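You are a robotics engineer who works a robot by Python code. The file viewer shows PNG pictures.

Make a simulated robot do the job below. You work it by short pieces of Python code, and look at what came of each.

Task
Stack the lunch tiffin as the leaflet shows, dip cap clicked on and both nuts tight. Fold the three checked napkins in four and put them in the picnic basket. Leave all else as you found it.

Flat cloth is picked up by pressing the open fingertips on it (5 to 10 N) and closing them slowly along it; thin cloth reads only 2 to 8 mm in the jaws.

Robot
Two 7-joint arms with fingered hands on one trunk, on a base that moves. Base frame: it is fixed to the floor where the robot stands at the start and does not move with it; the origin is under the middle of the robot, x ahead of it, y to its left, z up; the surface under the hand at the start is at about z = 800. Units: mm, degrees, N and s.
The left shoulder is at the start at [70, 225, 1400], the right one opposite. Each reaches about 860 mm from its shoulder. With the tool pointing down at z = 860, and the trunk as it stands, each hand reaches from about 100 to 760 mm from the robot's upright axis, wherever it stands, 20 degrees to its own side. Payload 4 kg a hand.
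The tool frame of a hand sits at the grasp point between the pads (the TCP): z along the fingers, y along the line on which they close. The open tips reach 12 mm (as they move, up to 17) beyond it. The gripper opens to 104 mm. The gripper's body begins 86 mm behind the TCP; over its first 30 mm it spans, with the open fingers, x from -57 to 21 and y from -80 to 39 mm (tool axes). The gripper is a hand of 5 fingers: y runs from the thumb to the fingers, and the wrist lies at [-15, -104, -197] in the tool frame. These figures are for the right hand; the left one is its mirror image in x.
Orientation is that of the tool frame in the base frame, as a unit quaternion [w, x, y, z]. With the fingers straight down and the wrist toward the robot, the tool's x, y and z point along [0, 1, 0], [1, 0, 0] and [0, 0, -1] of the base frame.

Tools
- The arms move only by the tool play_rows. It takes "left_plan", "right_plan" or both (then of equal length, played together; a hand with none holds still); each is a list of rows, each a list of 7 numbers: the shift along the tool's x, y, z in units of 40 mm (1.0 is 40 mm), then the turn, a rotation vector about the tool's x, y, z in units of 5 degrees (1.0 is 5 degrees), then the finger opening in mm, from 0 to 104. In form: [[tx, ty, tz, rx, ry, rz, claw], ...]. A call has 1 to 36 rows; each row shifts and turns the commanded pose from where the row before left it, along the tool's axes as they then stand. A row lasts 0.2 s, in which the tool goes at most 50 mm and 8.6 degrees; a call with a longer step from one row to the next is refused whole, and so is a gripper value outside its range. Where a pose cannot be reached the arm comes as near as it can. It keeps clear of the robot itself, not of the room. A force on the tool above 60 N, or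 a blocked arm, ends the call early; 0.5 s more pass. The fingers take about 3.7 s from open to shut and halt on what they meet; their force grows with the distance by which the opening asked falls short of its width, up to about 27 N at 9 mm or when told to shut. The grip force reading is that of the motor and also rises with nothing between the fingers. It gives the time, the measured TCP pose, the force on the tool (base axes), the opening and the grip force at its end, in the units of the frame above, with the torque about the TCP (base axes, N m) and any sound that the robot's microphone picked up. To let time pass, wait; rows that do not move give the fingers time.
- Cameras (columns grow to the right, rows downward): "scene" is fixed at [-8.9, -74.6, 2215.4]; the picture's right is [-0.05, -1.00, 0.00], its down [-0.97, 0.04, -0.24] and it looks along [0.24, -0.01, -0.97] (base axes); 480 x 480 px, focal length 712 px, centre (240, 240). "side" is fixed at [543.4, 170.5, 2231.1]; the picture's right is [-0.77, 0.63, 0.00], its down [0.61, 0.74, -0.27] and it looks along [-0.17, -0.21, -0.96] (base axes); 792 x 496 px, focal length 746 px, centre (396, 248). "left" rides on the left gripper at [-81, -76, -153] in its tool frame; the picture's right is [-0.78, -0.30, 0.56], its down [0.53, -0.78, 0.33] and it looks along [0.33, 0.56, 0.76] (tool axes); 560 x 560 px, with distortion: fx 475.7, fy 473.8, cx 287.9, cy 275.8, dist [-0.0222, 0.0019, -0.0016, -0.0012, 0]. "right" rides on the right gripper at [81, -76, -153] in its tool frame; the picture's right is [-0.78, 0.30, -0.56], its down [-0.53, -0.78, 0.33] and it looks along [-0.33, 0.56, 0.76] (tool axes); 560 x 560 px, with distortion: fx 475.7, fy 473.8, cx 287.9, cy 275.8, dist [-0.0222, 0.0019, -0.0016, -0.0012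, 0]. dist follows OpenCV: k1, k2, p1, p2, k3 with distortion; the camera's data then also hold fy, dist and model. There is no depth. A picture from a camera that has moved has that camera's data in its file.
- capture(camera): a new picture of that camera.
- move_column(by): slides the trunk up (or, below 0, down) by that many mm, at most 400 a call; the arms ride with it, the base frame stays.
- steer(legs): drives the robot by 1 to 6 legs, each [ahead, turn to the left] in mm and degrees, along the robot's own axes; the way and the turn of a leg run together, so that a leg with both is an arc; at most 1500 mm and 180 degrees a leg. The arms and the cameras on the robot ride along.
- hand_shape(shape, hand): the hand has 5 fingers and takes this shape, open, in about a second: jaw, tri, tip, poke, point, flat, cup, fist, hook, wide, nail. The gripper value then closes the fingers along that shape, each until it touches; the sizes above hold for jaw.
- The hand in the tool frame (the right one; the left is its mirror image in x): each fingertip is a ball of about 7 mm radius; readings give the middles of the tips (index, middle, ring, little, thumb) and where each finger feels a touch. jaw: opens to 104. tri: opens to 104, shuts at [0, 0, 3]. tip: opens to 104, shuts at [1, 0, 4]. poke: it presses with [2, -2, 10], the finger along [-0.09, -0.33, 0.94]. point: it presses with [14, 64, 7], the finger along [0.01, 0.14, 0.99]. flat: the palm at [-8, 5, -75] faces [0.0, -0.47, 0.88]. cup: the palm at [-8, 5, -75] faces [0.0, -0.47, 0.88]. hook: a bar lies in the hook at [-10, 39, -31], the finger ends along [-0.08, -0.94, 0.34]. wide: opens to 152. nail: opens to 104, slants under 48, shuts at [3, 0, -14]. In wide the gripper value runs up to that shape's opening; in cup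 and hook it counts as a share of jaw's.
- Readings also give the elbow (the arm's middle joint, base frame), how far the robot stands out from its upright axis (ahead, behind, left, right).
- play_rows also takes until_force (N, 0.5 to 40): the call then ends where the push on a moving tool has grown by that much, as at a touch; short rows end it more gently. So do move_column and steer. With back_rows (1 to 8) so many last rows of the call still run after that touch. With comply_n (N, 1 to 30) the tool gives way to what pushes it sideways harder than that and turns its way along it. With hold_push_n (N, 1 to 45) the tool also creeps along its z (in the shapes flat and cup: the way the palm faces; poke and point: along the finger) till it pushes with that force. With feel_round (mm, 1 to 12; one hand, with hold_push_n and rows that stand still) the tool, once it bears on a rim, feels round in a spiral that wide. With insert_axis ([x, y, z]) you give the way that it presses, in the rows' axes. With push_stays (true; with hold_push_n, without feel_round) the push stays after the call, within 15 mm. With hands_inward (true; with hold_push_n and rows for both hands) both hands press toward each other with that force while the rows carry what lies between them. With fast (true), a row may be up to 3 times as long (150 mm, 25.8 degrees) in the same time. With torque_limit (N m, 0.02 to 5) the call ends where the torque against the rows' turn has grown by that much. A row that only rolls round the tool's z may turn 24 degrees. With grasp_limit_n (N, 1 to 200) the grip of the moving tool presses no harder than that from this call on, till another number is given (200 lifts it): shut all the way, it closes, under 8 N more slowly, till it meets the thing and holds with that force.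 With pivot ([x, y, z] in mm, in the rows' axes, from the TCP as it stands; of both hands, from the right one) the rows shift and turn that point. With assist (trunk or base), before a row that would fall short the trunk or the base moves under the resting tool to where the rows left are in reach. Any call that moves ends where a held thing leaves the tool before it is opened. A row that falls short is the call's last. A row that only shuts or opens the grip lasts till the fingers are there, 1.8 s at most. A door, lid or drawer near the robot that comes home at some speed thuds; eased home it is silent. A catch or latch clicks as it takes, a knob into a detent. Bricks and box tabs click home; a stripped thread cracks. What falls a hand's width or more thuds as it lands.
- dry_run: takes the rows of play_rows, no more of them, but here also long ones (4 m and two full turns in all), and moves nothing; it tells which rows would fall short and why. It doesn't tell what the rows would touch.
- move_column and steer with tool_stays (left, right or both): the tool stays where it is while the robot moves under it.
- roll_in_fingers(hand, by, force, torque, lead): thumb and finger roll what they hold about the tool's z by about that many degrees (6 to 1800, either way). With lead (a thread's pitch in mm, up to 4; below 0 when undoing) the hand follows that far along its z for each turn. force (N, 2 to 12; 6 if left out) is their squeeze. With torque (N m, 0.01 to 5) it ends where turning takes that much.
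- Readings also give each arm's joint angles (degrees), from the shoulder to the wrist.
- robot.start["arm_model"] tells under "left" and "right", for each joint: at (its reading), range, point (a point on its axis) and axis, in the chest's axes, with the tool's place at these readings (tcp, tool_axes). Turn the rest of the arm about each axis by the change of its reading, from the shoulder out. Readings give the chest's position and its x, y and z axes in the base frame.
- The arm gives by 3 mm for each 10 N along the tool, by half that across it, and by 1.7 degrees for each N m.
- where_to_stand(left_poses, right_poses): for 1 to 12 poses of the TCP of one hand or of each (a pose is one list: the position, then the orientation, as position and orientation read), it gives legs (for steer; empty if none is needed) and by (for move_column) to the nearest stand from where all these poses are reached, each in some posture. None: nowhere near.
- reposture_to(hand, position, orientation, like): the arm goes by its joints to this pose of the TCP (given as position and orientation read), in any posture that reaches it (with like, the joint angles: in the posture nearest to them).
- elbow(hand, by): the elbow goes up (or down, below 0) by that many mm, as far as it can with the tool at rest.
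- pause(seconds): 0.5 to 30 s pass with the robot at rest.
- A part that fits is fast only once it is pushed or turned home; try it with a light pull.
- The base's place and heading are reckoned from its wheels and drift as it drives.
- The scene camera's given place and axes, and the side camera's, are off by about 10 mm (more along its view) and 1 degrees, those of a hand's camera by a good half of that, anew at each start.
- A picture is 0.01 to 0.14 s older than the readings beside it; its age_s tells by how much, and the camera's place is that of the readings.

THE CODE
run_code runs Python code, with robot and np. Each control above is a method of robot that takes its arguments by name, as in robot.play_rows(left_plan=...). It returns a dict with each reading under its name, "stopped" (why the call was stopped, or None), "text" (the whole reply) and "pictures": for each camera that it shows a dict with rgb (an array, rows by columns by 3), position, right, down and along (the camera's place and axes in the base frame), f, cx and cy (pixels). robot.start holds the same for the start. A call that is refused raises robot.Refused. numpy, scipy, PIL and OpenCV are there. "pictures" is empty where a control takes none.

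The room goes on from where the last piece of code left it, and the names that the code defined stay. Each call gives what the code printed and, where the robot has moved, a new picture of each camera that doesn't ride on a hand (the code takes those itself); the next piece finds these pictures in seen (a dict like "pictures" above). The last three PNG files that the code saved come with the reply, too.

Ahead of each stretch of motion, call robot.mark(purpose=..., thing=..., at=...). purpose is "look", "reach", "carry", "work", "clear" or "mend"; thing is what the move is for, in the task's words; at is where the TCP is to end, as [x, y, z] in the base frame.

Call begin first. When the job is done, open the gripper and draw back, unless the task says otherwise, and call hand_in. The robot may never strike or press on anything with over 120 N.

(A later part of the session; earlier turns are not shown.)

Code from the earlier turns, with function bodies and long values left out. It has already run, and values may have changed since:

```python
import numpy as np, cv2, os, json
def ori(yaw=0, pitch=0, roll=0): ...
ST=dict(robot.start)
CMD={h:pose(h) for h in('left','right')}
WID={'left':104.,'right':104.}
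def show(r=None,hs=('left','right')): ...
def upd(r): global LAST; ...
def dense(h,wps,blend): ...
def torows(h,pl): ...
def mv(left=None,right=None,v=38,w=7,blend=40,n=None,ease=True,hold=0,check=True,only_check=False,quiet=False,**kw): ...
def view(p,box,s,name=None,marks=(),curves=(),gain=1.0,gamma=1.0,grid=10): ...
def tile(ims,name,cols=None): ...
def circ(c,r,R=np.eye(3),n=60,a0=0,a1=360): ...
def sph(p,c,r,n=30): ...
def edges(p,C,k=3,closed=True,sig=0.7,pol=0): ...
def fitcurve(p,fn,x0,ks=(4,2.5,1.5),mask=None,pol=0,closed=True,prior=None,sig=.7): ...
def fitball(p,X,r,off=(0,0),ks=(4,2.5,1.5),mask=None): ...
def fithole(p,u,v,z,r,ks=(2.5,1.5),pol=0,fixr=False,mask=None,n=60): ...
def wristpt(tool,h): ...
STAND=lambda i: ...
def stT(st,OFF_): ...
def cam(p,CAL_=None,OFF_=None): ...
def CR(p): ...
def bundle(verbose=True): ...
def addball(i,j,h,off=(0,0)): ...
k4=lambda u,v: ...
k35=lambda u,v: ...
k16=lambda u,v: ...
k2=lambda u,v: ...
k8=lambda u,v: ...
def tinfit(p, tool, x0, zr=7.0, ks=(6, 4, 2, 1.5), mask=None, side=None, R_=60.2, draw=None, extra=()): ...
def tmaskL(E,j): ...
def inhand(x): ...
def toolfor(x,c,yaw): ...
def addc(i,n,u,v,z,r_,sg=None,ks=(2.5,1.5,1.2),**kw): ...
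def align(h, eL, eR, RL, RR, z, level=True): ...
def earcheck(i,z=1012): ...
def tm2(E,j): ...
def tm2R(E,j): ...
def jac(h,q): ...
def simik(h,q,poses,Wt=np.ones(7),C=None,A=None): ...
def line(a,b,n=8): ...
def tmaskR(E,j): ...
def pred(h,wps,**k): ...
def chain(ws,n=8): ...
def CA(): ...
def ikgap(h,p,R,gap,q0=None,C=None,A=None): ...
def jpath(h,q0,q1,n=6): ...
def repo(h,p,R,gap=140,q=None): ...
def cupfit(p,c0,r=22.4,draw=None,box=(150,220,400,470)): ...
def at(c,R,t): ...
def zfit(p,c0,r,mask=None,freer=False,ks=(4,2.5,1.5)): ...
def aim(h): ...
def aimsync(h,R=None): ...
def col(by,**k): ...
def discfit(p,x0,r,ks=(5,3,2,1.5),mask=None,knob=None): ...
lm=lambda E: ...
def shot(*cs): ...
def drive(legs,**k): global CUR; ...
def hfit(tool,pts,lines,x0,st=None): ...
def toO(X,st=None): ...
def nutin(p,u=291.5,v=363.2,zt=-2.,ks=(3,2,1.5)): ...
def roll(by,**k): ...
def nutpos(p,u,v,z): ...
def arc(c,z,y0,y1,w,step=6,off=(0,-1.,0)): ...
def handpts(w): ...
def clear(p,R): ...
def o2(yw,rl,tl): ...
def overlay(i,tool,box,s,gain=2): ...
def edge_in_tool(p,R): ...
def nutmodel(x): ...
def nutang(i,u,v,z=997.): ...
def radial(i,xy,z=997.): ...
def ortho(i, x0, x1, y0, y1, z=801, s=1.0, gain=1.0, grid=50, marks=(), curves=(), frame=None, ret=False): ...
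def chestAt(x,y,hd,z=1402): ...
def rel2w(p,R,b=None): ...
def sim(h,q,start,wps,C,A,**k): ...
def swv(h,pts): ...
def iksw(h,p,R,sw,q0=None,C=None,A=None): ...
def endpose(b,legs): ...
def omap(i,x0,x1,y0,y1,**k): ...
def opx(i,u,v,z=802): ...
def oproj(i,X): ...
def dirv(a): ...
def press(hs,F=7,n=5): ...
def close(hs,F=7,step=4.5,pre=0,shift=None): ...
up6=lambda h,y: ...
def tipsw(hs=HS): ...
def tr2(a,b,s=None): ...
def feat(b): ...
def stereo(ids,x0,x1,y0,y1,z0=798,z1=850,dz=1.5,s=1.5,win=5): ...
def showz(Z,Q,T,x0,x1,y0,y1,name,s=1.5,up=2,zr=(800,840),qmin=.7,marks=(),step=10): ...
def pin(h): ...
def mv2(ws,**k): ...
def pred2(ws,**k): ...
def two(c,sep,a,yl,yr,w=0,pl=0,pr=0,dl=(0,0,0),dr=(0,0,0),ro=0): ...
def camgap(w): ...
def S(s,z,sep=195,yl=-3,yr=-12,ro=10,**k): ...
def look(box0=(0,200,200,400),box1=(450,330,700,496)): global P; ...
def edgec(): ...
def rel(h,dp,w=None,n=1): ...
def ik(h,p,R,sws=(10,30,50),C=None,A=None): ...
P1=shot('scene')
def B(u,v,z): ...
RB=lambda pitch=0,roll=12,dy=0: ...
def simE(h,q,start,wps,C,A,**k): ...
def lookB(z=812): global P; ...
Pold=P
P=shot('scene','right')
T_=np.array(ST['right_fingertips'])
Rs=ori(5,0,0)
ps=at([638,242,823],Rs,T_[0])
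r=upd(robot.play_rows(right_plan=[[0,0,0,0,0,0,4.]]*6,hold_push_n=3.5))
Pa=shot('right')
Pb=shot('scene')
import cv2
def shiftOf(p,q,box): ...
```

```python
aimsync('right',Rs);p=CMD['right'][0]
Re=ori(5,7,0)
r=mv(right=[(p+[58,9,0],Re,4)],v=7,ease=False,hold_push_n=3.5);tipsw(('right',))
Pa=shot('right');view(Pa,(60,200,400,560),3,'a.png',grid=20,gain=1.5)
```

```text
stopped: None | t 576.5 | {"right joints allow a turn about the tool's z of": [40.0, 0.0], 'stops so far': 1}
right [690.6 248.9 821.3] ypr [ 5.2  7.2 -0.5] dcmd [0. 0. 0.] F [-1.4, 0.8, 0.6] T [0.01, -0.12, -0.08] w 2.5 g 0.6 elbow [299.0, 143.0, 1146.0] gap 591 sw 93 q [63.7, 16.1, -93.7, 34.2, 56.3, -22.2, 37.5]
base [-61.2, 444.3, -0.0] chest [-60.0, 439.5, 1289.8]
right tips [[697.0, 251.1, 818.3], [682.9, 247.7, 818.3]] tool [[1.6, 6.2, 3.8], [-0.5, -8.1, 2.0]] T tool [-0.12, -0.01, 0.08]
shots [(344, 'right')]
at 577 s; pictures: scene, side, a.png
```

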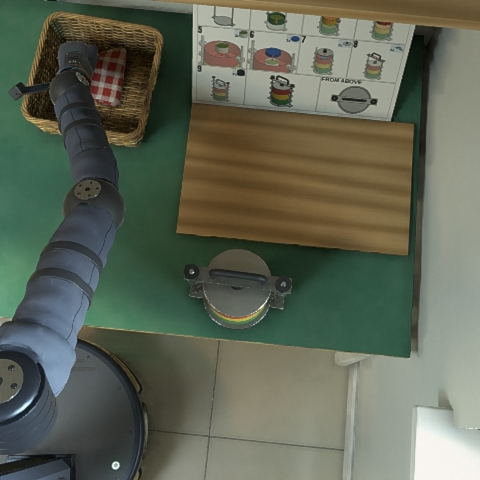

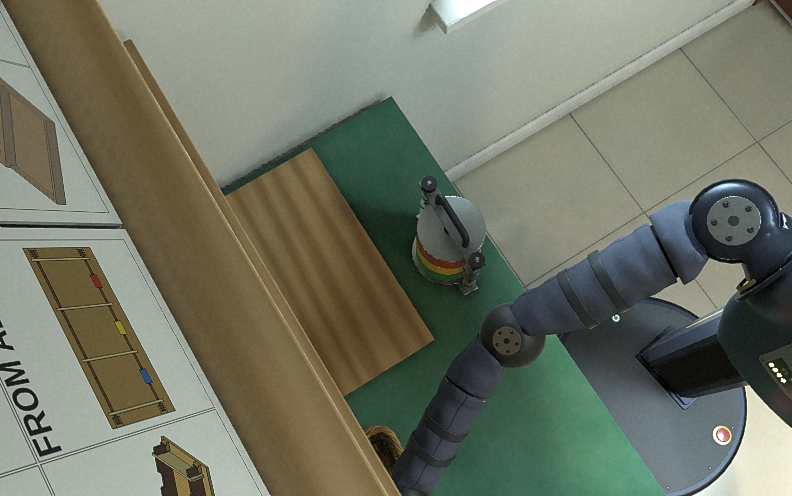

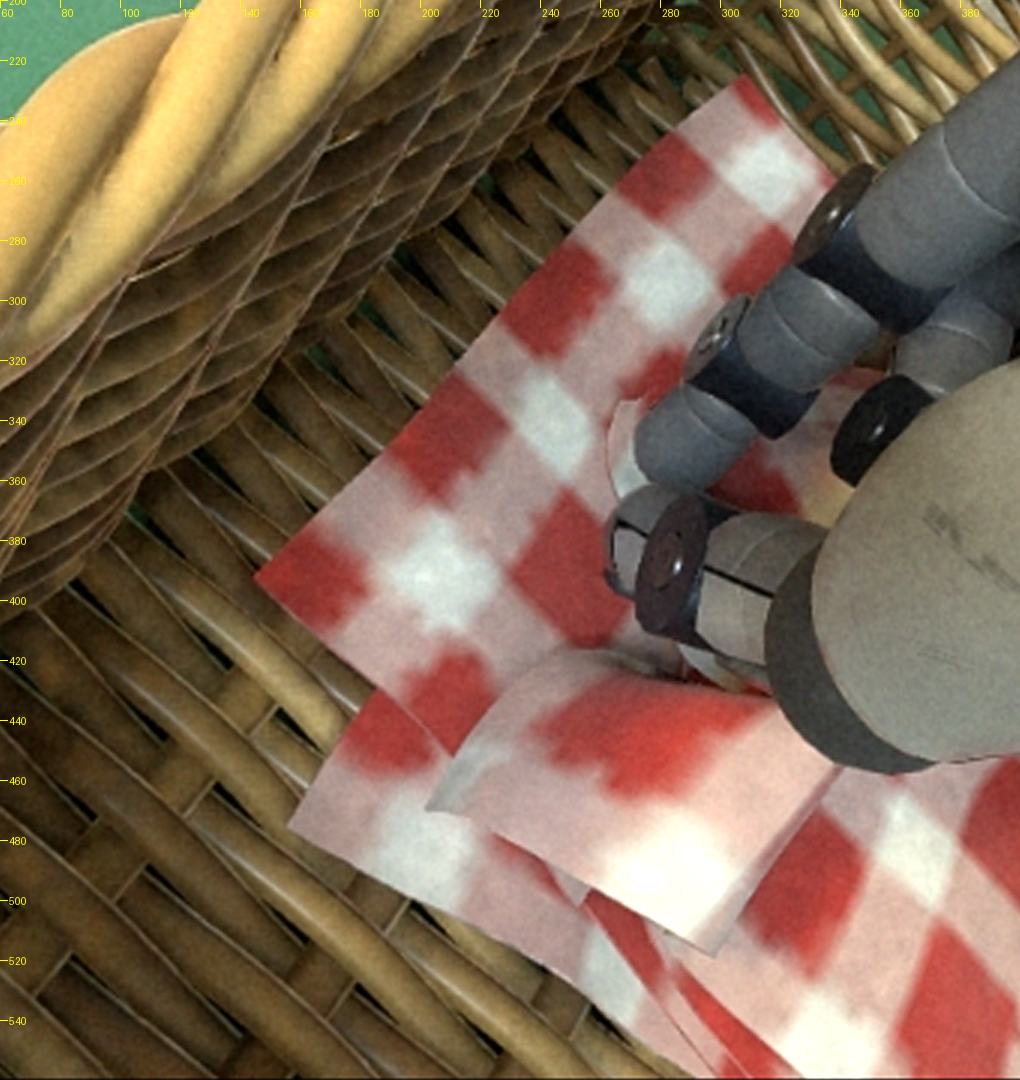

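```python
aimsync('right',Re);p=CMD['right'][0]
robot.mark(purpose='mend',thing='red checked napkin',at=[float(x) for x in p+[-48,-8,0]])
r=mv(right=[(p+[-48,-8,0],Rs,4)],v=10,ease=False,hold_push_n=3.5)
aimsync('right',Rs);p=CMD['right'][0]
r=mv(right=[(p+[0,0,30],Rs,8),(p+[0,-4,62],Rs,40)],v=16,blend=8)
P=shot('scene','right');view(P[1],(60,200,400,560),3,'a.png',grid=20,gain=1.5)
fl=[[B(u,v,0) for u,v in((-95,-95),(-95,95),(95,95),(95,-95),(-95,-95))]]
omap(P[1],540,760,110,320,z=810,s=4,grid=20,curves=fl,gain=1.4).save('b.png')
```

```text
stopped: None | t 577.9 | {"right joints allow a turn about the tool's z of": [60.0, -10.0], 'stops so far': 1}
right [644.2 241.5 821.1] ypr [ 5.3  0.9 -0.7] dcmd [0. 0. 0.] F [2.3, 1.9, 5.2] T [-0.09, 0.08, -0.07] w 2.5 g 0.8 elbow [288.0, 96.0, 1154.0] gap 543 sw 93 q [64.2, 24.6, -93.7, 50.8, 52.7, -31.6, 43.6]
base [-61.2, 444.3, -0.0] chest [-60.5, 439.3, 1289.8]
stopped: None | t 579.6 | {"right joints allow a turn about the tool's z of": [80.0, -10.0], 'stops so far': 1}
right [642.9 236.3 879.5] ypr [ 5.2  0.4 -0.6] dcmd [-0.3 -0.8  0.3] F [0.2, 2.2, -1.5] T [-0.23, -0.07, -0.21] w 38.8 g 0.1 elbow [285.0, 65.0, 1183.0] gap 512 sw 92 q [68.8, 30.4, -91.7, 61.7, 53.1, -39.5, 44.3]
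base [-61.2, 444.3, -0.0] chest [-59.7, 439.2, 1289.8]
shots [(345, 'scene'), (346, 'right')]
at 580 s; pictures: scene, side, a.png, b.png
```

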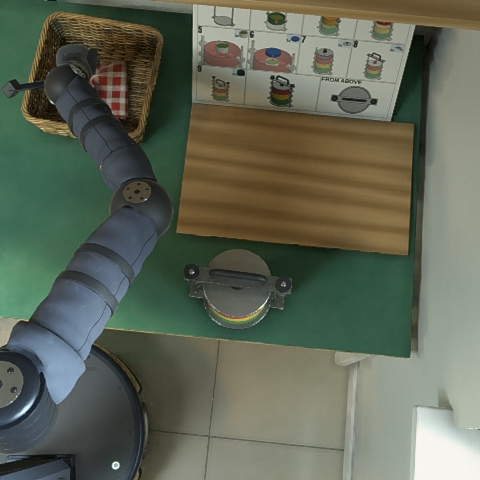

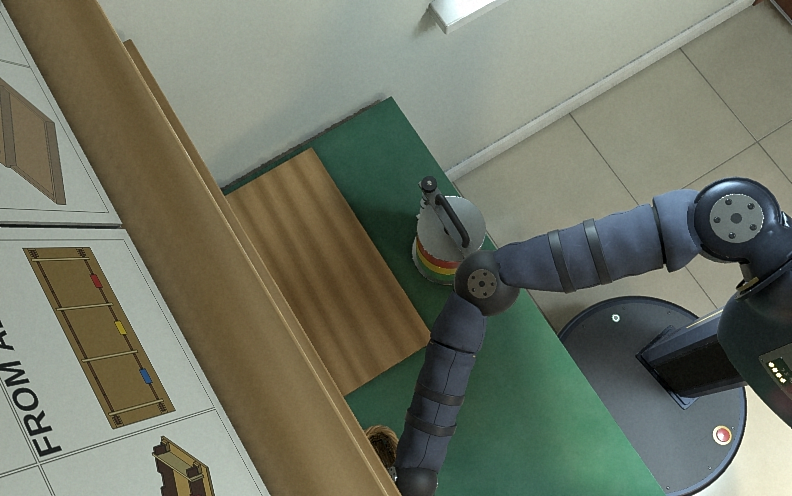

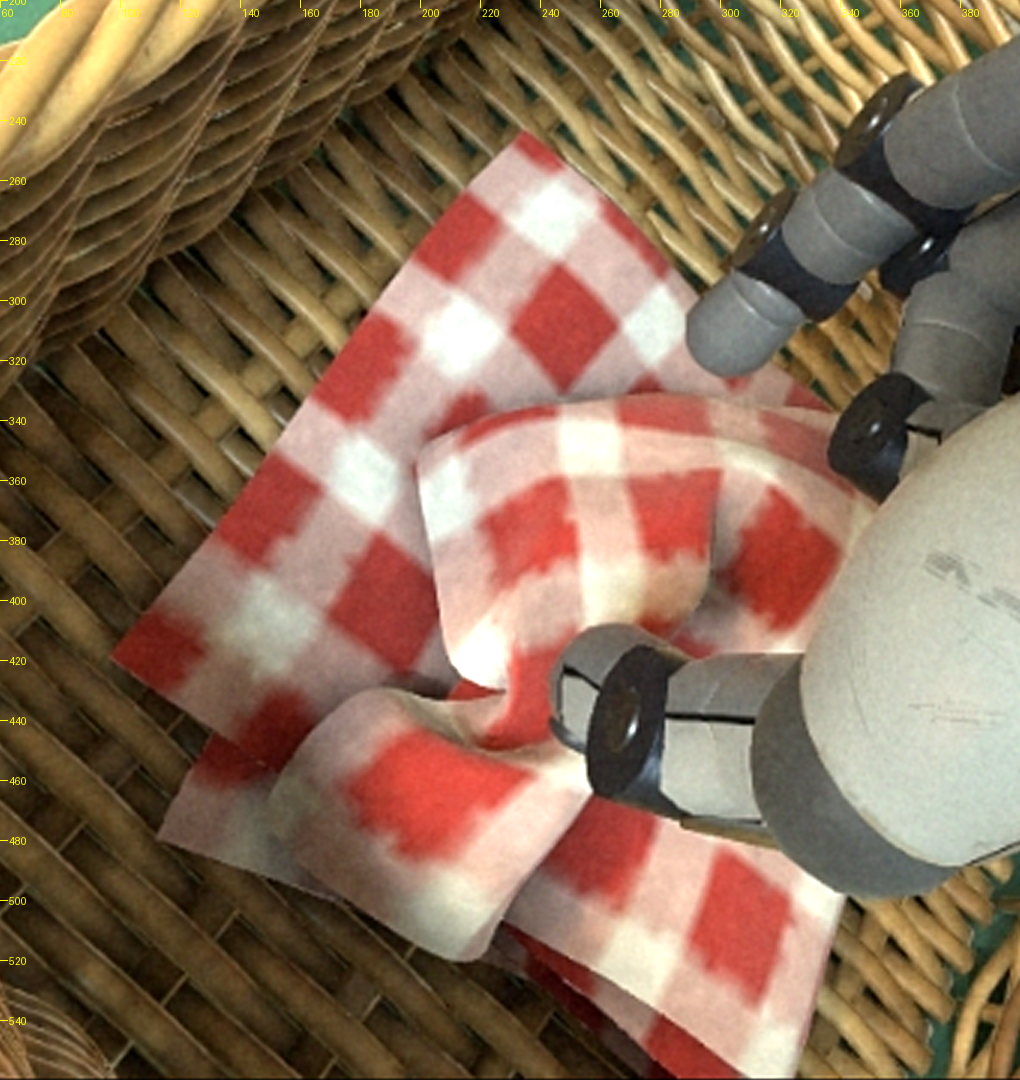

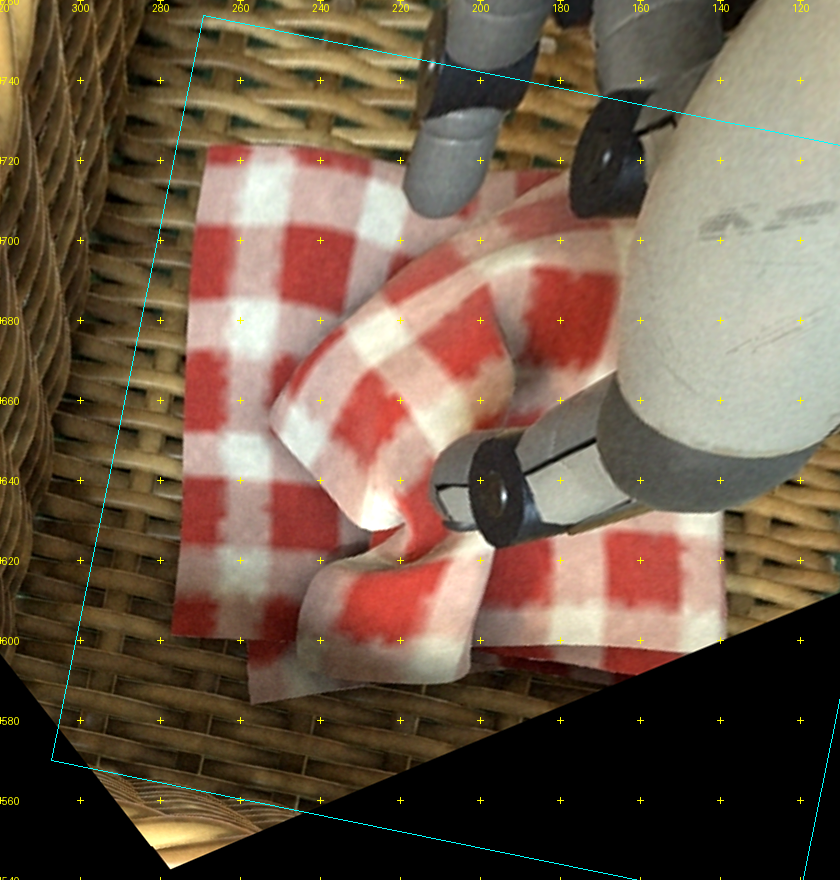

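```python
Rp=ori(35,0,0);pp=np.array([657,236,822.5])
robot.mark(purpose='reach',thing='red checked napkin',at=[float(x) for x in pp])
r=mv(right=[(pp+[0,0,22],Rp,32),(pp,Rp,32)],v=16,blend=8);tipsw(('right',))
Pa=shot('right')
r=upd(robot.play_rows(right_plan=[[0,0,0,0,0,0,0.]]*2,grasp_limit_n=6));WID['right']=0;show(r,('right',));tipsw(('right',))
Pb=shot('right')
tile([view(p_,(120,220,400,500),3,grid=20,gain=1.5) for p_ in(Pa,Pb)],'a.png')
```

```text
stopped: None | t 581.6 | {"right joints allow a turn about the tool's z of": [0.0, 0.0], 'stops so far': 1}
right [656.1 236.4 824.2] ypr [34.8  0.1 -0.3] dcmd [-0.9  0.4  1.7] F [1.2, 1.0, 0.8] T [-0.01, 0.08, 0.05] w 29.4 g 0.0 elbow [295.0, 134.0, 1141.0] gap 581 sw 79 q [61.5, 17.6, -75.9, 27.3, 98.7, -36.7, -41.6]
base [-61.2, 444.3, -0.0] chest [-60.2, 439.8, 1289.8]
right tips [[675.3, 249.4, 820.2], [636.8, 223.4, 821.9]] tool [[-0.3, 23.2, 4.0], [0.3, -23.3, 2.3]] T tool [0.07, 0.04, -0.05]
shots [(347, 'right')]
stopped: None | t 583.7 | {'left_mean force': [-0.74, 0.24, 1.64], 'right_mean force': [0.96, 1.02, 1.03], "right joints allow a turn about the tool's z of": [0.0, 0.0], 'stops so far': 1}
right [656.3 236.  824.4] ypr [34.8  0.3 -0.3] dcmd [-0.7  0.   1.9] F [0.8, 1.0, 2.5] T [-0.01, 0.11, 0.03] w 0.0 g 6.4 elbow [294.0, 133.0, 1141.0] gap 580 sw 79 q [61.5, 17.7, -76.0, 27.5, 98.7, -36.6, -41.4]
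base [-61.2, 444.3, -0.0] chest [-60.2, 439.5, 1289.8]
right tips [[656.3, 238.7, 820.1], [647.4, 230.4, 820.5]] tool [[2.2, 1.5, 4.3], [0.5, -10.5, 3.9]] T tool [0.1, 0.05, -0.03]
shots [(348, 'right')]
at 584 s; pictures: scene, side, a.png
```

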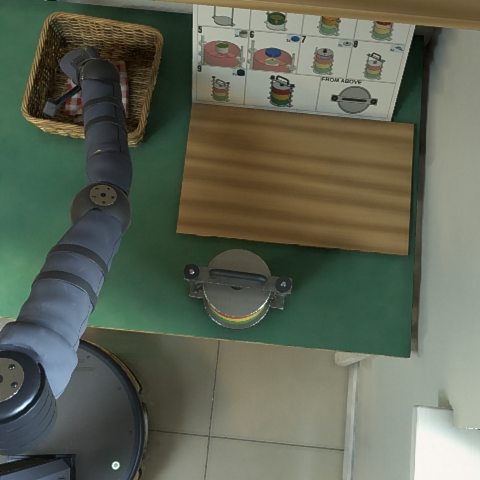

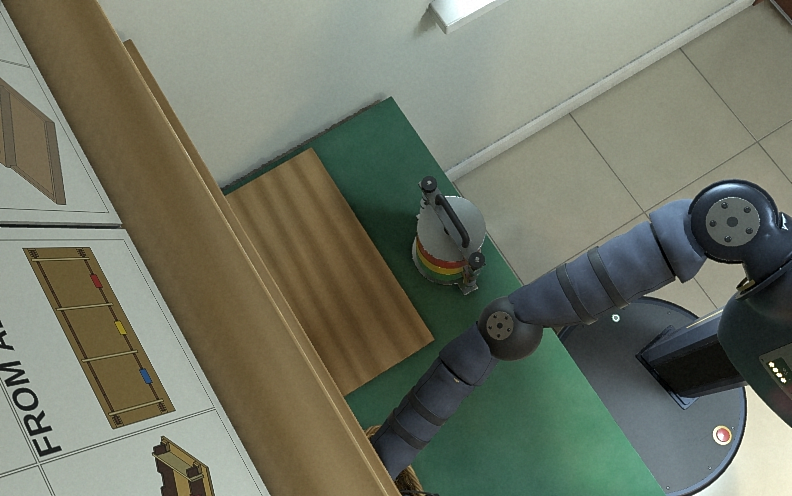

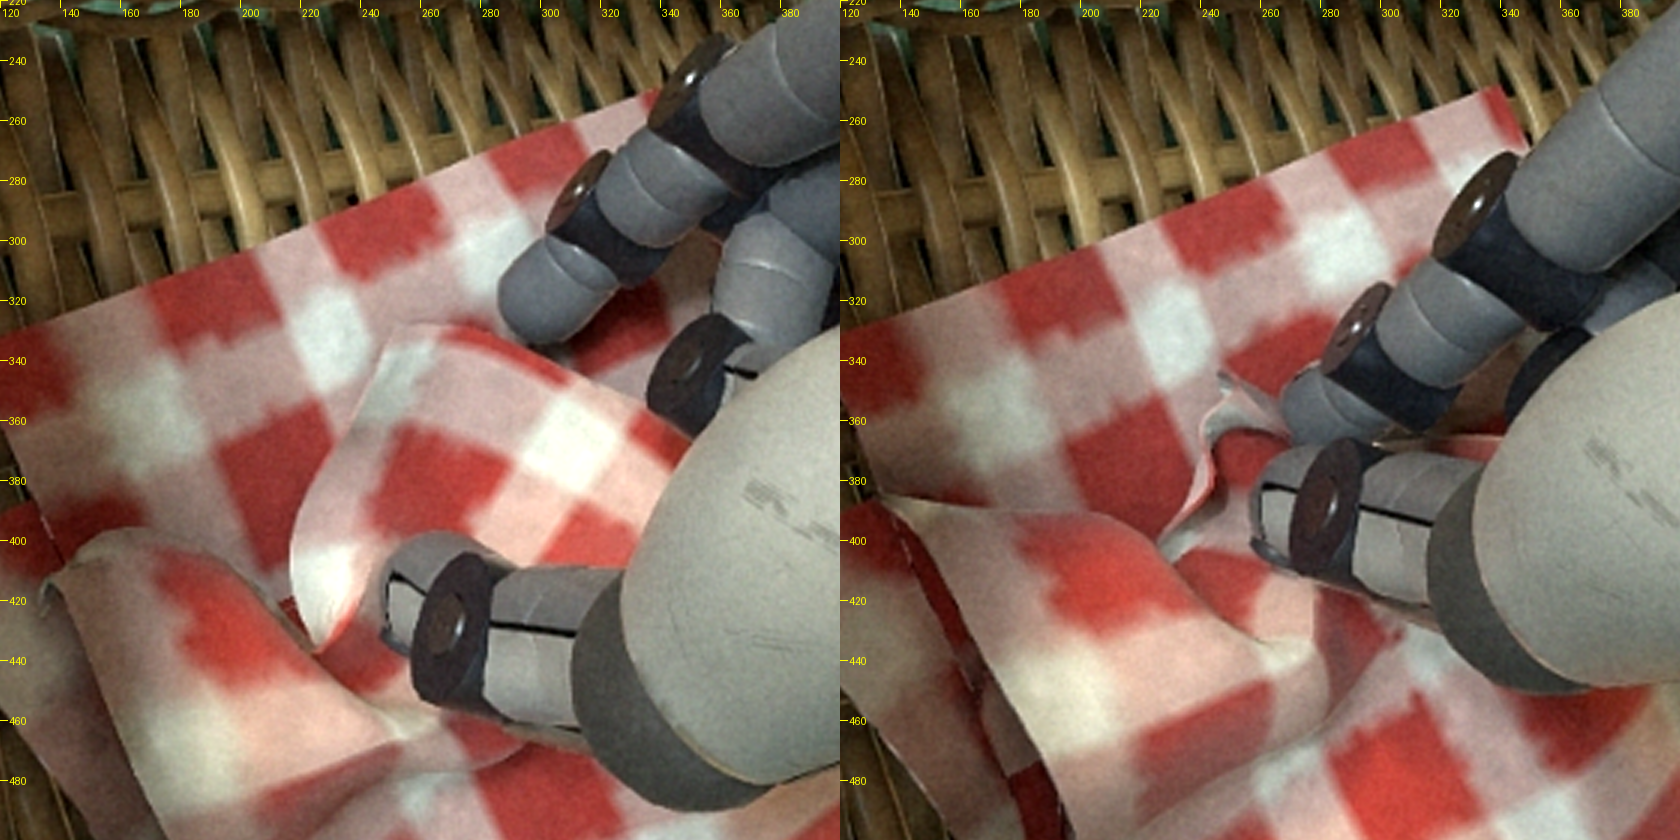

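```python
pn=pin('right');aimsync('right',Rp)
Re=ori(0,12,0)
wr=[(at([668,240,834],ori(22,4,0),pn),ori(22,4,0),0),(at([708,249,826],Re,pn),Re,0)]
robot.mark(purpose='work',thing='red checked napkin',at=[float(x) for x in wr[-1][0]])
r=mv(right=wr,v=10,blend=10,grasp_limit_n=10)
Pa=shot('right');view(Pa,(60,200,400,560),3,'a.png',grid=20,gain=1.5)
omap(Pa,540,760,110,320,z=810,s=4,grid=20,curves=fl,gain=1.4).save('b.png')
```

```text
stopped: None | t 586.1 | {"right joints allow a turn about the tool's z of": [30.0, 0.0], 'stops so far': 1}
right [711.6 247.8 829.3] ypr [ 0.  12.  -0.3] dcmd [ 0.1  0.2 -1.6] F [0.3, -1.0, -1.6] T [0.05, -0.2, 0.12] w 0.0 g 9.9 elbow [302.0, 161.0, 1143.0] gap 609 sw 93 q [63.4, 12.9, -93.4, 29.7, 41.6, -20.7, 54.0]
base [-61.2, 444.3, -0.0] chest [-59.7, 439.5, 1290.4]
shots [(349, 'right')]
at 586 s; pictures: scene, side, a.png, b.png
```

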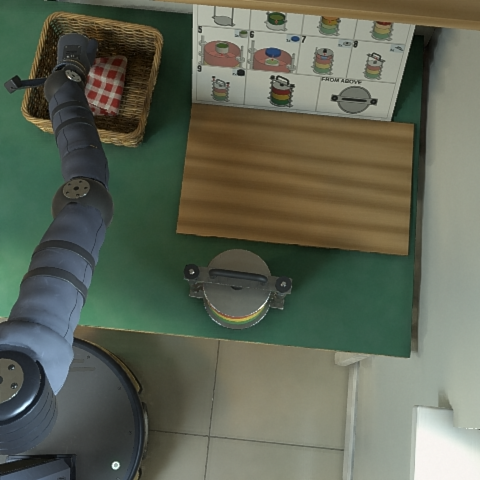

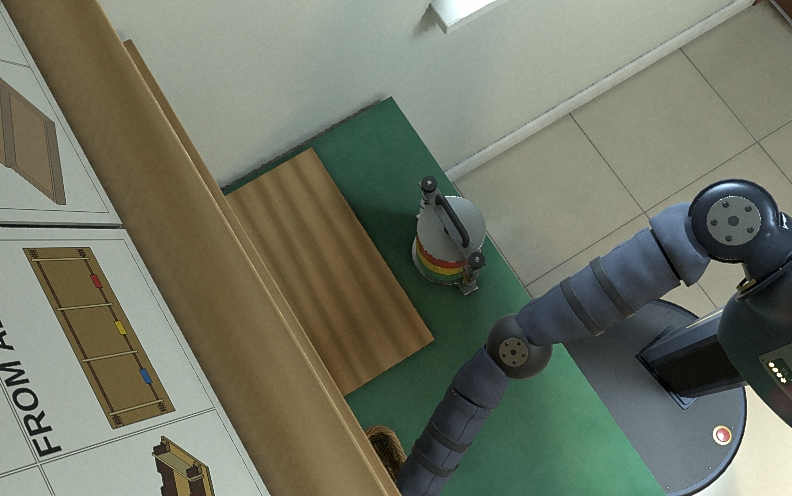

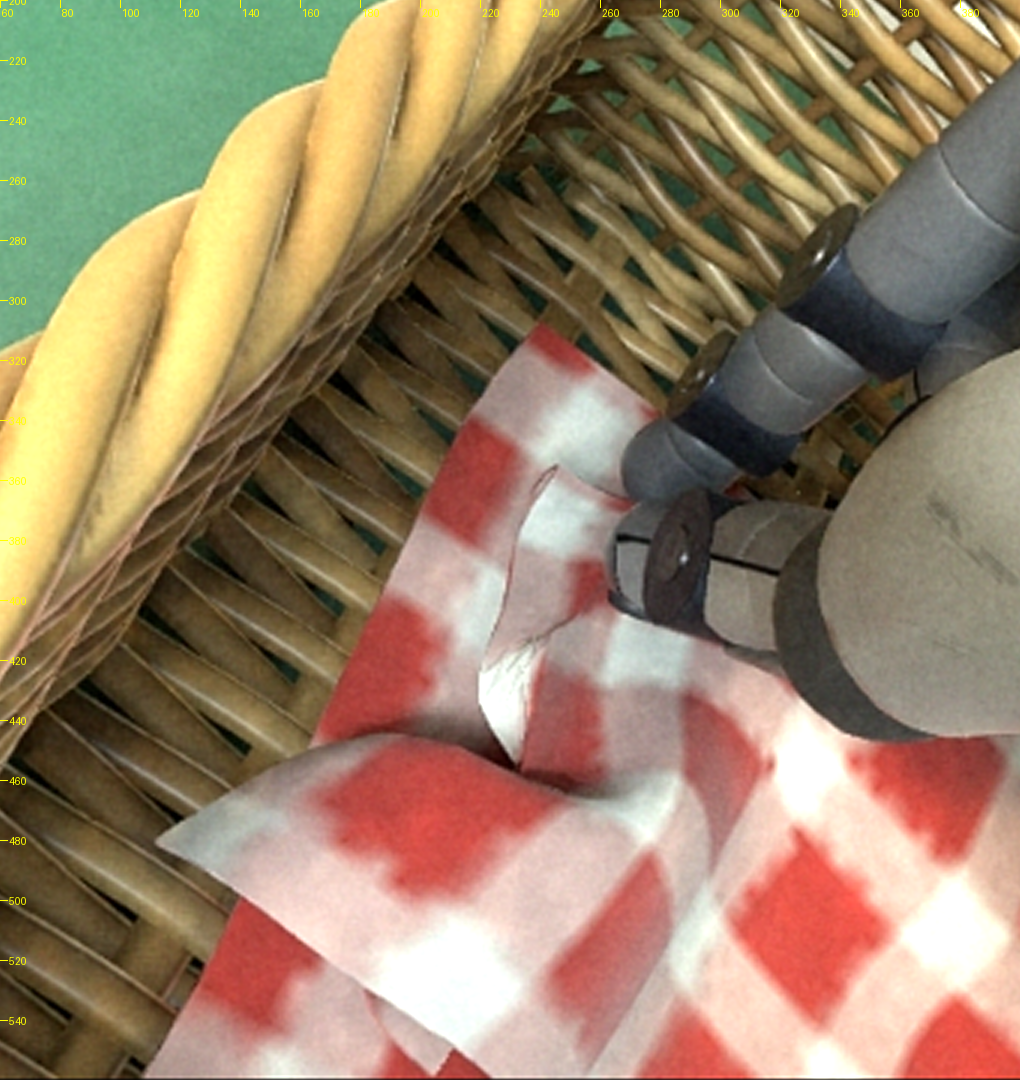

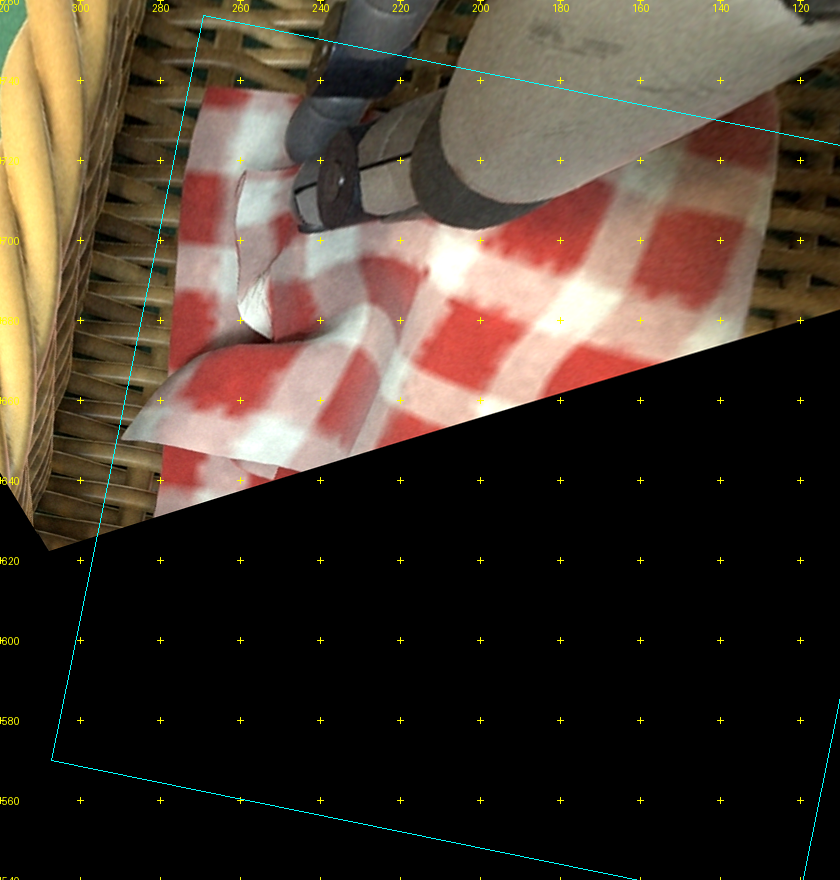

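```python
p=CMD['right'][0]
robot.mark(purpose='clear',thing='red checked napkin',at=[640,250,885])
r=mv(right=[(p+[2,0,-3],Re,10),(p+[2,0,10],Re,26)],n=5,blend=2,grasp_limit_n=200)
r=mv(right=[(p+[-4,0,40],ori(0,8,0),30),(np.array([645,245,888.]),ori(5,0,0),34)],v=20,blend=15)
Pold=P
P=shot('scene','right');view(P[1],(40,180,400,560),2.8,'a.png',grid=20,gain=1.5)
omap(P[1],540,760,110,320,z=810,s=4,grid=20,curves=fl,gain=1.4).save('b.png')
```

```text
stopped: None | t 587.4 | {"right joints allow a turn about the tool's z of": [40.0, 0.0], 'stops so far': 1}
right [713.5 247.6 839.3] ypr [ 0.  12.  -0.3] dcmd [-0.  -0.1 -1.6] F [2.2, -0.1, -1.2] T [0.0, 0.12, 0.07] w 25.6 g 0.1 elbow [303.0, 154.0, 1148.0] gap 602 sw 92 q [64.2, 14.1, -93.0, 32.3, 41.1, -22.3, 54.4]
base [-61.2, 444.3, -0.0] chest [-59.7, 439.3, 1290.4]
stopped: None | t 589.2 | {"right joints allow a turn about the tool's z of": [80.0, -10.0], 'stops so far': 1}
right [644.7 244.5 886.4] ypr [ 4.9  0.4 -0.5] dcmd [-0.3 -0.5 -1.6] F [1.6, 1.6, -1.6] T [-0.1, 0.13, -0.06] w 34.2 g 0.0 elbow [292.0, 69.0, 1193.0] gap 517 sw 95 q [71.6, 29.6, -95.6, 62.2, 54.4, -39.3, 47.0]
base [-61.2, 444.3, -0.0] chest [-59.6, 439.5, 1289.2]
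shots [(350, 'scene'), (351, 'right')]
at 589 s; pictures: scene, side, a.png, b.png
```

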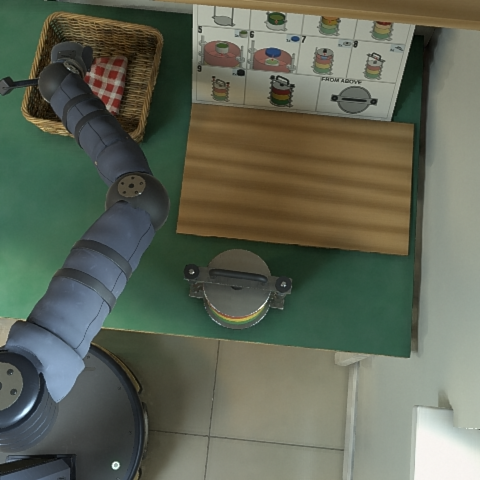

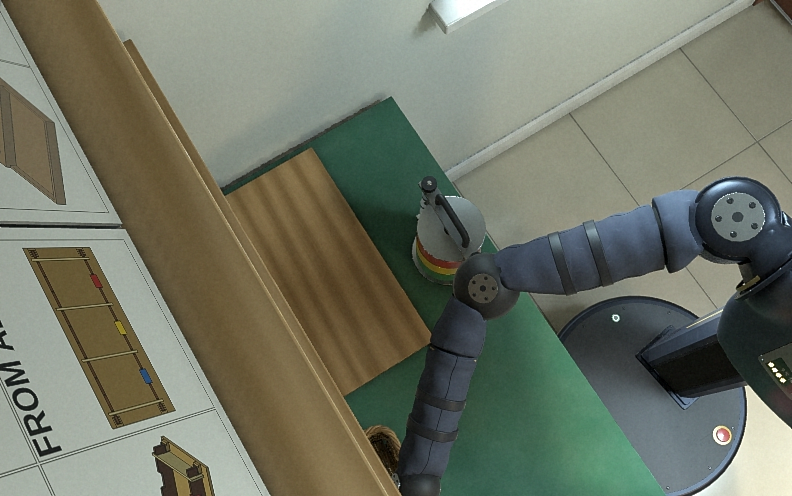

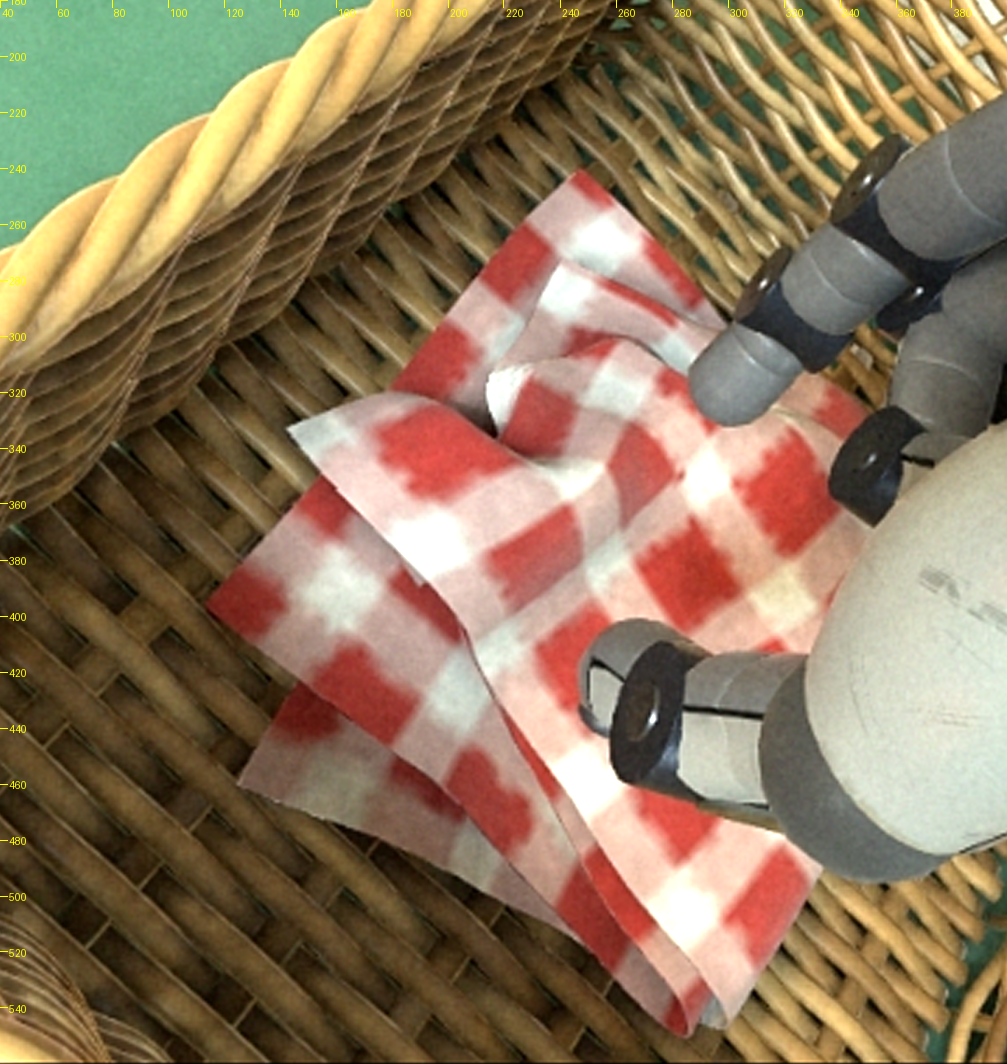

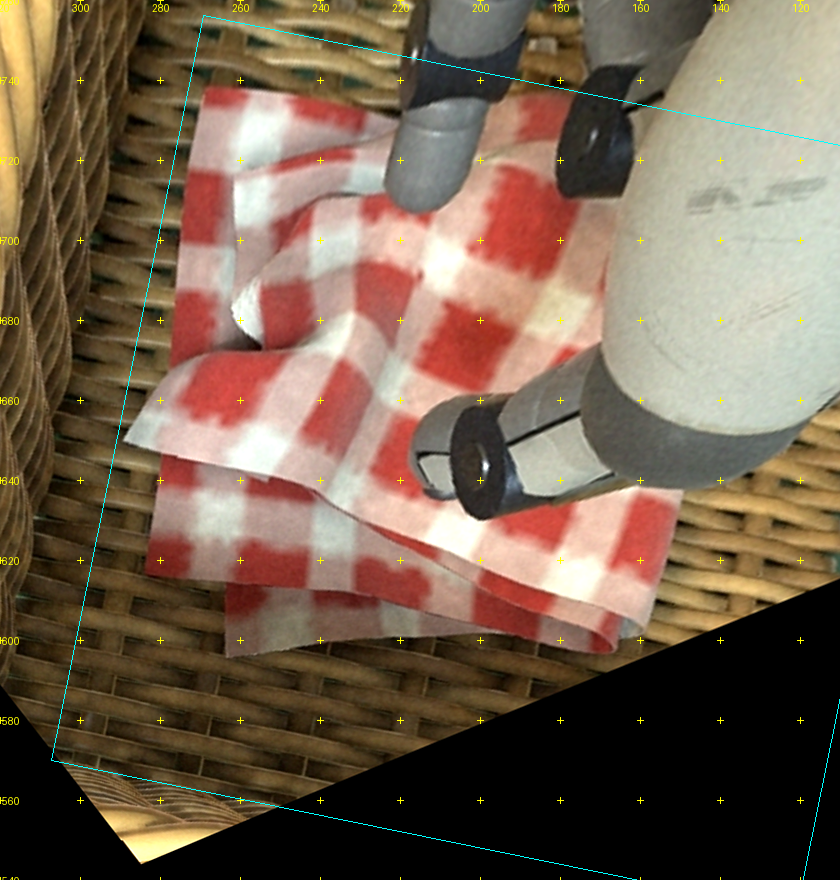

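```python
for nm,a_,b_ in(('corner',(112,480),(143,333.5)),('white',(209,521),(191,372)),('red',(198,470),(198,341)),('inner',(205,556),(189,388)),('farcorner',(240,308),(247,241))):
    print(nm,tr2(a_,b_,[Pa,P[1]]))
view(P[1],(120,300,260,440),7,'a.png',grid=10,gain=1.3)
```

```text
corner ([652.7, 287.7, 802.9], [0.0, 0.0])
white ([646.7, 258.3, 817.1], [2.0, 2.0])
red ([666.7, 260.9, 804.3], [0.2, 0.2])
inner ([638.8, 254.9, 815.2], [0.8, 0.8])
farcorner ([736.2, 268.7, 811.9], [0.1, 0.1])
at 589 s; pictures: a.png
```

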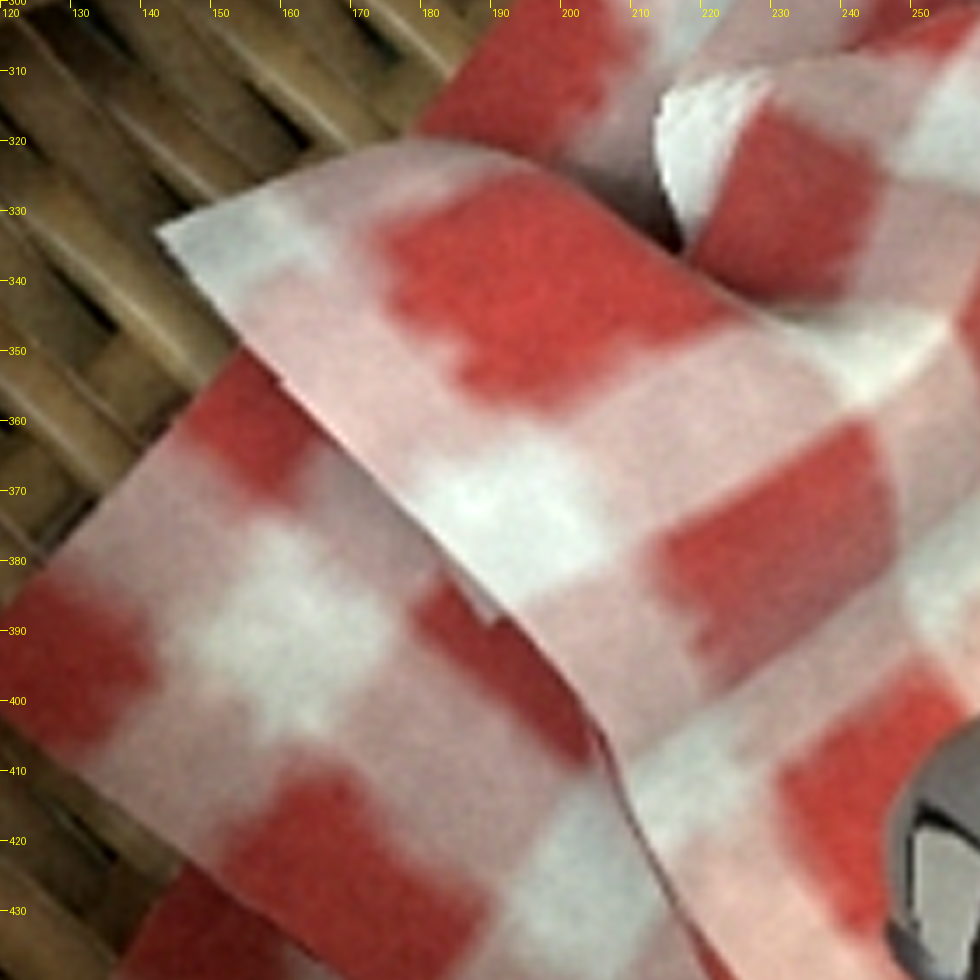

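```python
Rs=ori(-3,-6,-8);tI=np.array([1.2,7.0,3.6])
ps=at([664,265,819.5],Rs,tI)
CMD['right']=(CMD['right'][0]+[0,0,-1.],CMD['right'][1])
robot.mark(purpose='work',thing='red checked napkin',at=[float(x) for x in ps+[-32,0,0]])
r=mv(right=[(ps+[0,0,26],Rs,4),(ps,Rs,4)],v=14,blend=8);tipsw(('right',))
Re=ori(-3,-12,-8)
r=mv(right=[(at([633,267,819.5],Re,tI),Re,4)],v=7);tipsw(('right',))
Pa=shot('right');view(Pa,(40,180,400,560),2.8,'a.png',grid=20,gain=1.5)
omap(Pa,540,760,110,320,z=810,s=4,grid=20,curves=fl,gain=1.4).save('b.png')
```

```text
stopped: None | t 591.0 | {"right joints allow a turn about the tool's z of": [40.0, -10.0], 'stops so far': 1}
right [656.9 263.8 822.8] ypr [-2.9 -6.  -8.4] dcmd [-0.4  0.2 -0.8] F [-0.2, 1.1, 0.1] T [-0.17, -0.1, 0.01] w 5.1 g 9.4 elbow [301.0, 136.0, 1152.0] gap 584 sw 89 q [64.6, 17.2, -89.3, 37.0, 70.3, -35.4, 33.5]
base [-61.2, 444.3, -0.0] chest [-59.7, 439.5, 1289.2]
right tips [[660.6, 266.1, 821.0], [650.9, 266.0, 823.0]] tool [[2.2, 3.8, 1.8], [1.9, -6.1, 0.7]] T tool [-0.11, -0.17, -0.01]
stopped: stopped in row 6 (right hand): the held thing left the tool; the commanded pose is now the measured one | t 592.6 | {"right joints allow a turn about the tool's z of": [50.0, -30.0], 'stops so far': 1, 'stopped in row 6 (right hand)': 'the held thing left the tool; the commanded pose is now the measured one'}
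right [627.4 264.6 823.4] ypr [ -2.8 -11.8  -8.4] dcmd [0. 0. 0.] F [-0.2, 0.9, 0.2] T [-0.06, 0.02, -0.23] w 4.2 g 0.1 elbow [299.0, 118.0, 1159.0] gap 566 sw 91 q [65.8, 20.5, -91.8, 43.7, 73.5, -40.9, 34.8]
base [-61.2, 444.3, -0.0] chest [-59.8, 439.2, 1289.2]
right tips [[634.7, 265.8, 818.0], [617.5, 265.5, 821.9]] tool [[0.8, 8.2, 4.0], [0.2, -9.4, 3.5]] T tool [-0.02, -0.01, 0.24]
shots [(352, 'right')]
at 593 s; pictures: scene, side, a.png, b.png
```

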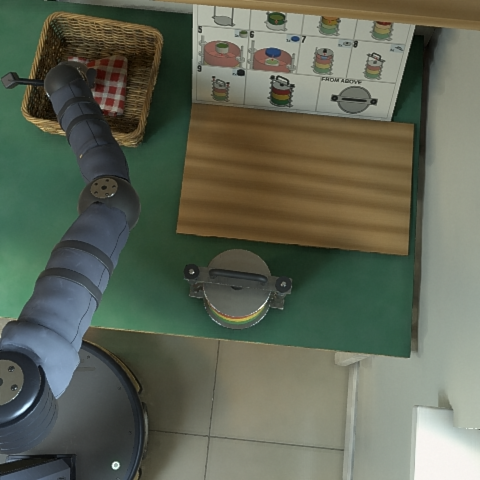

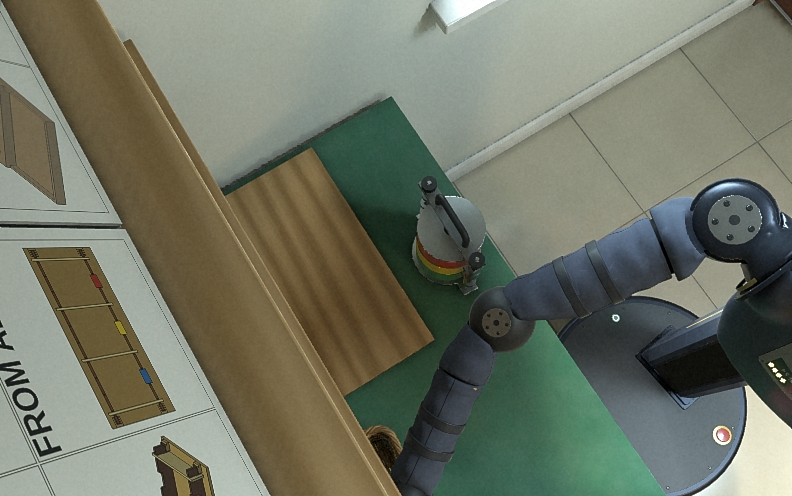

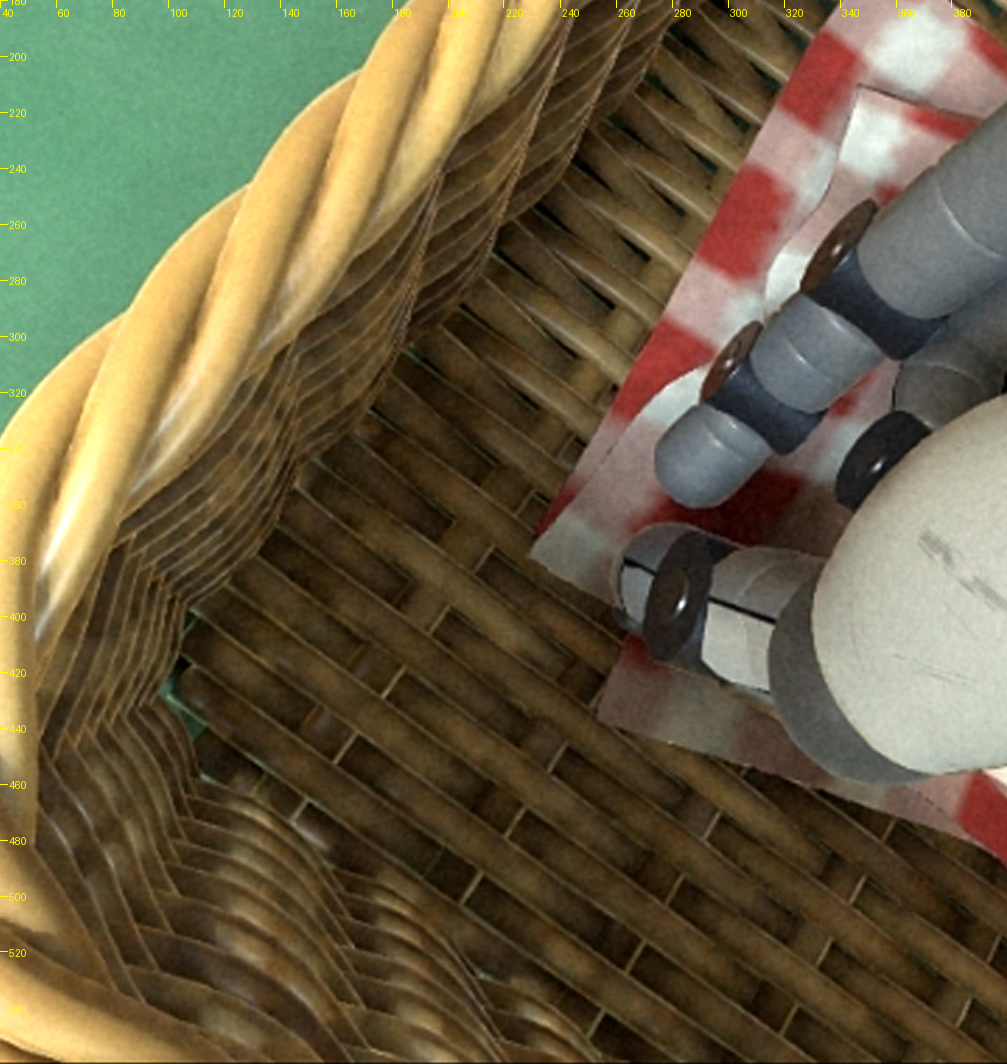

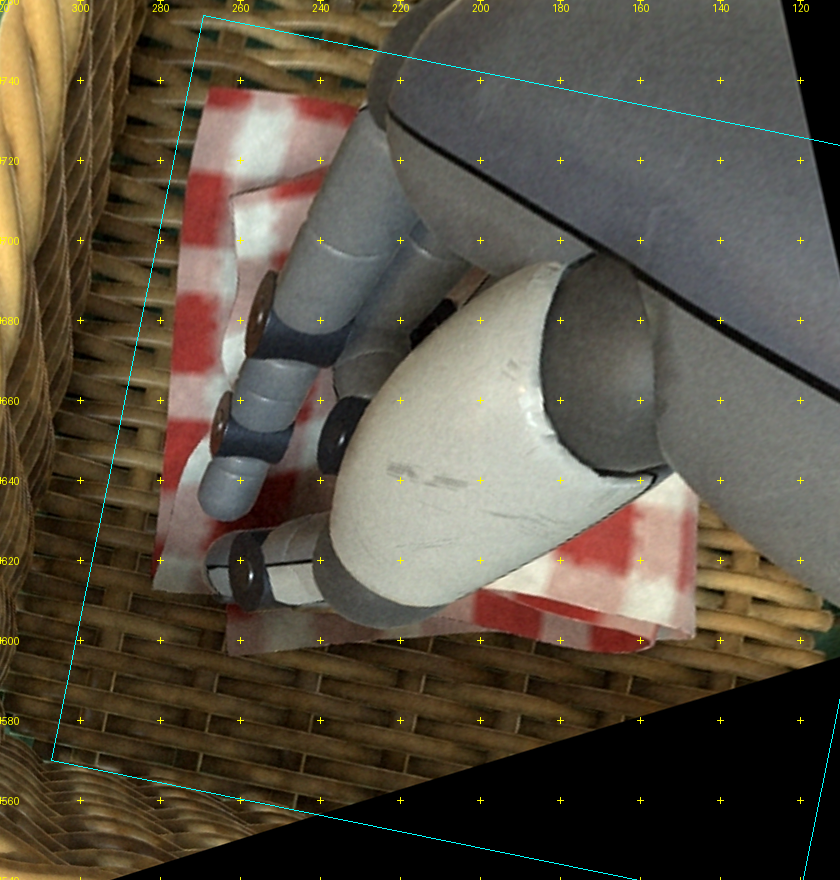

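```python
aimsync('right',Re);p=CMD['right'][0]
robot.mark(purpose='clear',thing='red checked napkin',at=[635,235,935])
r=mv(right=[(p+[3,-2,35],Re,6),(np.array([635,235,935.]),ori(0,-4,-4),30)],v=26,blend=15)
P=shot('scene','right');omap(P[1],540,760,110,320,z=810,s=4,grid=20,curves=fl,gain=1.4).save('b.png')
Rh=ori(12,0,-10)
robot.mark(purpose='reach',thing='blue checked napkin',at=[470,425,925])
wr=[(np.array([600,290,965.]),ori(4,0,-6),40),(np.array([470,425,925.]),Rh,50)]
print(camgap(((CMD['left'][0],CMD['left'][1]),wr[-1])))
C,A=CA();simE('right',ST['right_joint angles'],CMD['right'],wr,C,A)
```

```text
stopped: None | t 594.5 | {"right joints allow a turn about the tool's z of": [80.0, -60.0], 'stops so far': 1}
right [635.1 234.3 934.9] ypr [ 0.2 -3.7 -4.2] dcmd [ 0.1 -0.7 -0.1] F [-1.2, 1.2, -2.8] T [0.0, -0.26, -0.05] w 29.3 g 0.2 elbow [288.0, 48.0, 1219.0] gap 495 sw 93 q [76.0, 33.7, -93.6, 67.4, 62.2, -46.9, 46.8]
base [-61.2, 444.3, -0.0] chest [-59.7, 439.1, 1289.3]
shots [(353, 'scene'), (354, 'right')]
108
right margin [ 93.  53.  51.  41. 104.  57.  91.] elbows [[286.0, 45.0, 1222.0], [281.0, 37.0, 1220.0], [284.0, 55.0, 1194.0]] [ 286.   66. 1183.]
at 595 s; pictures: scene, side, b.png
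```

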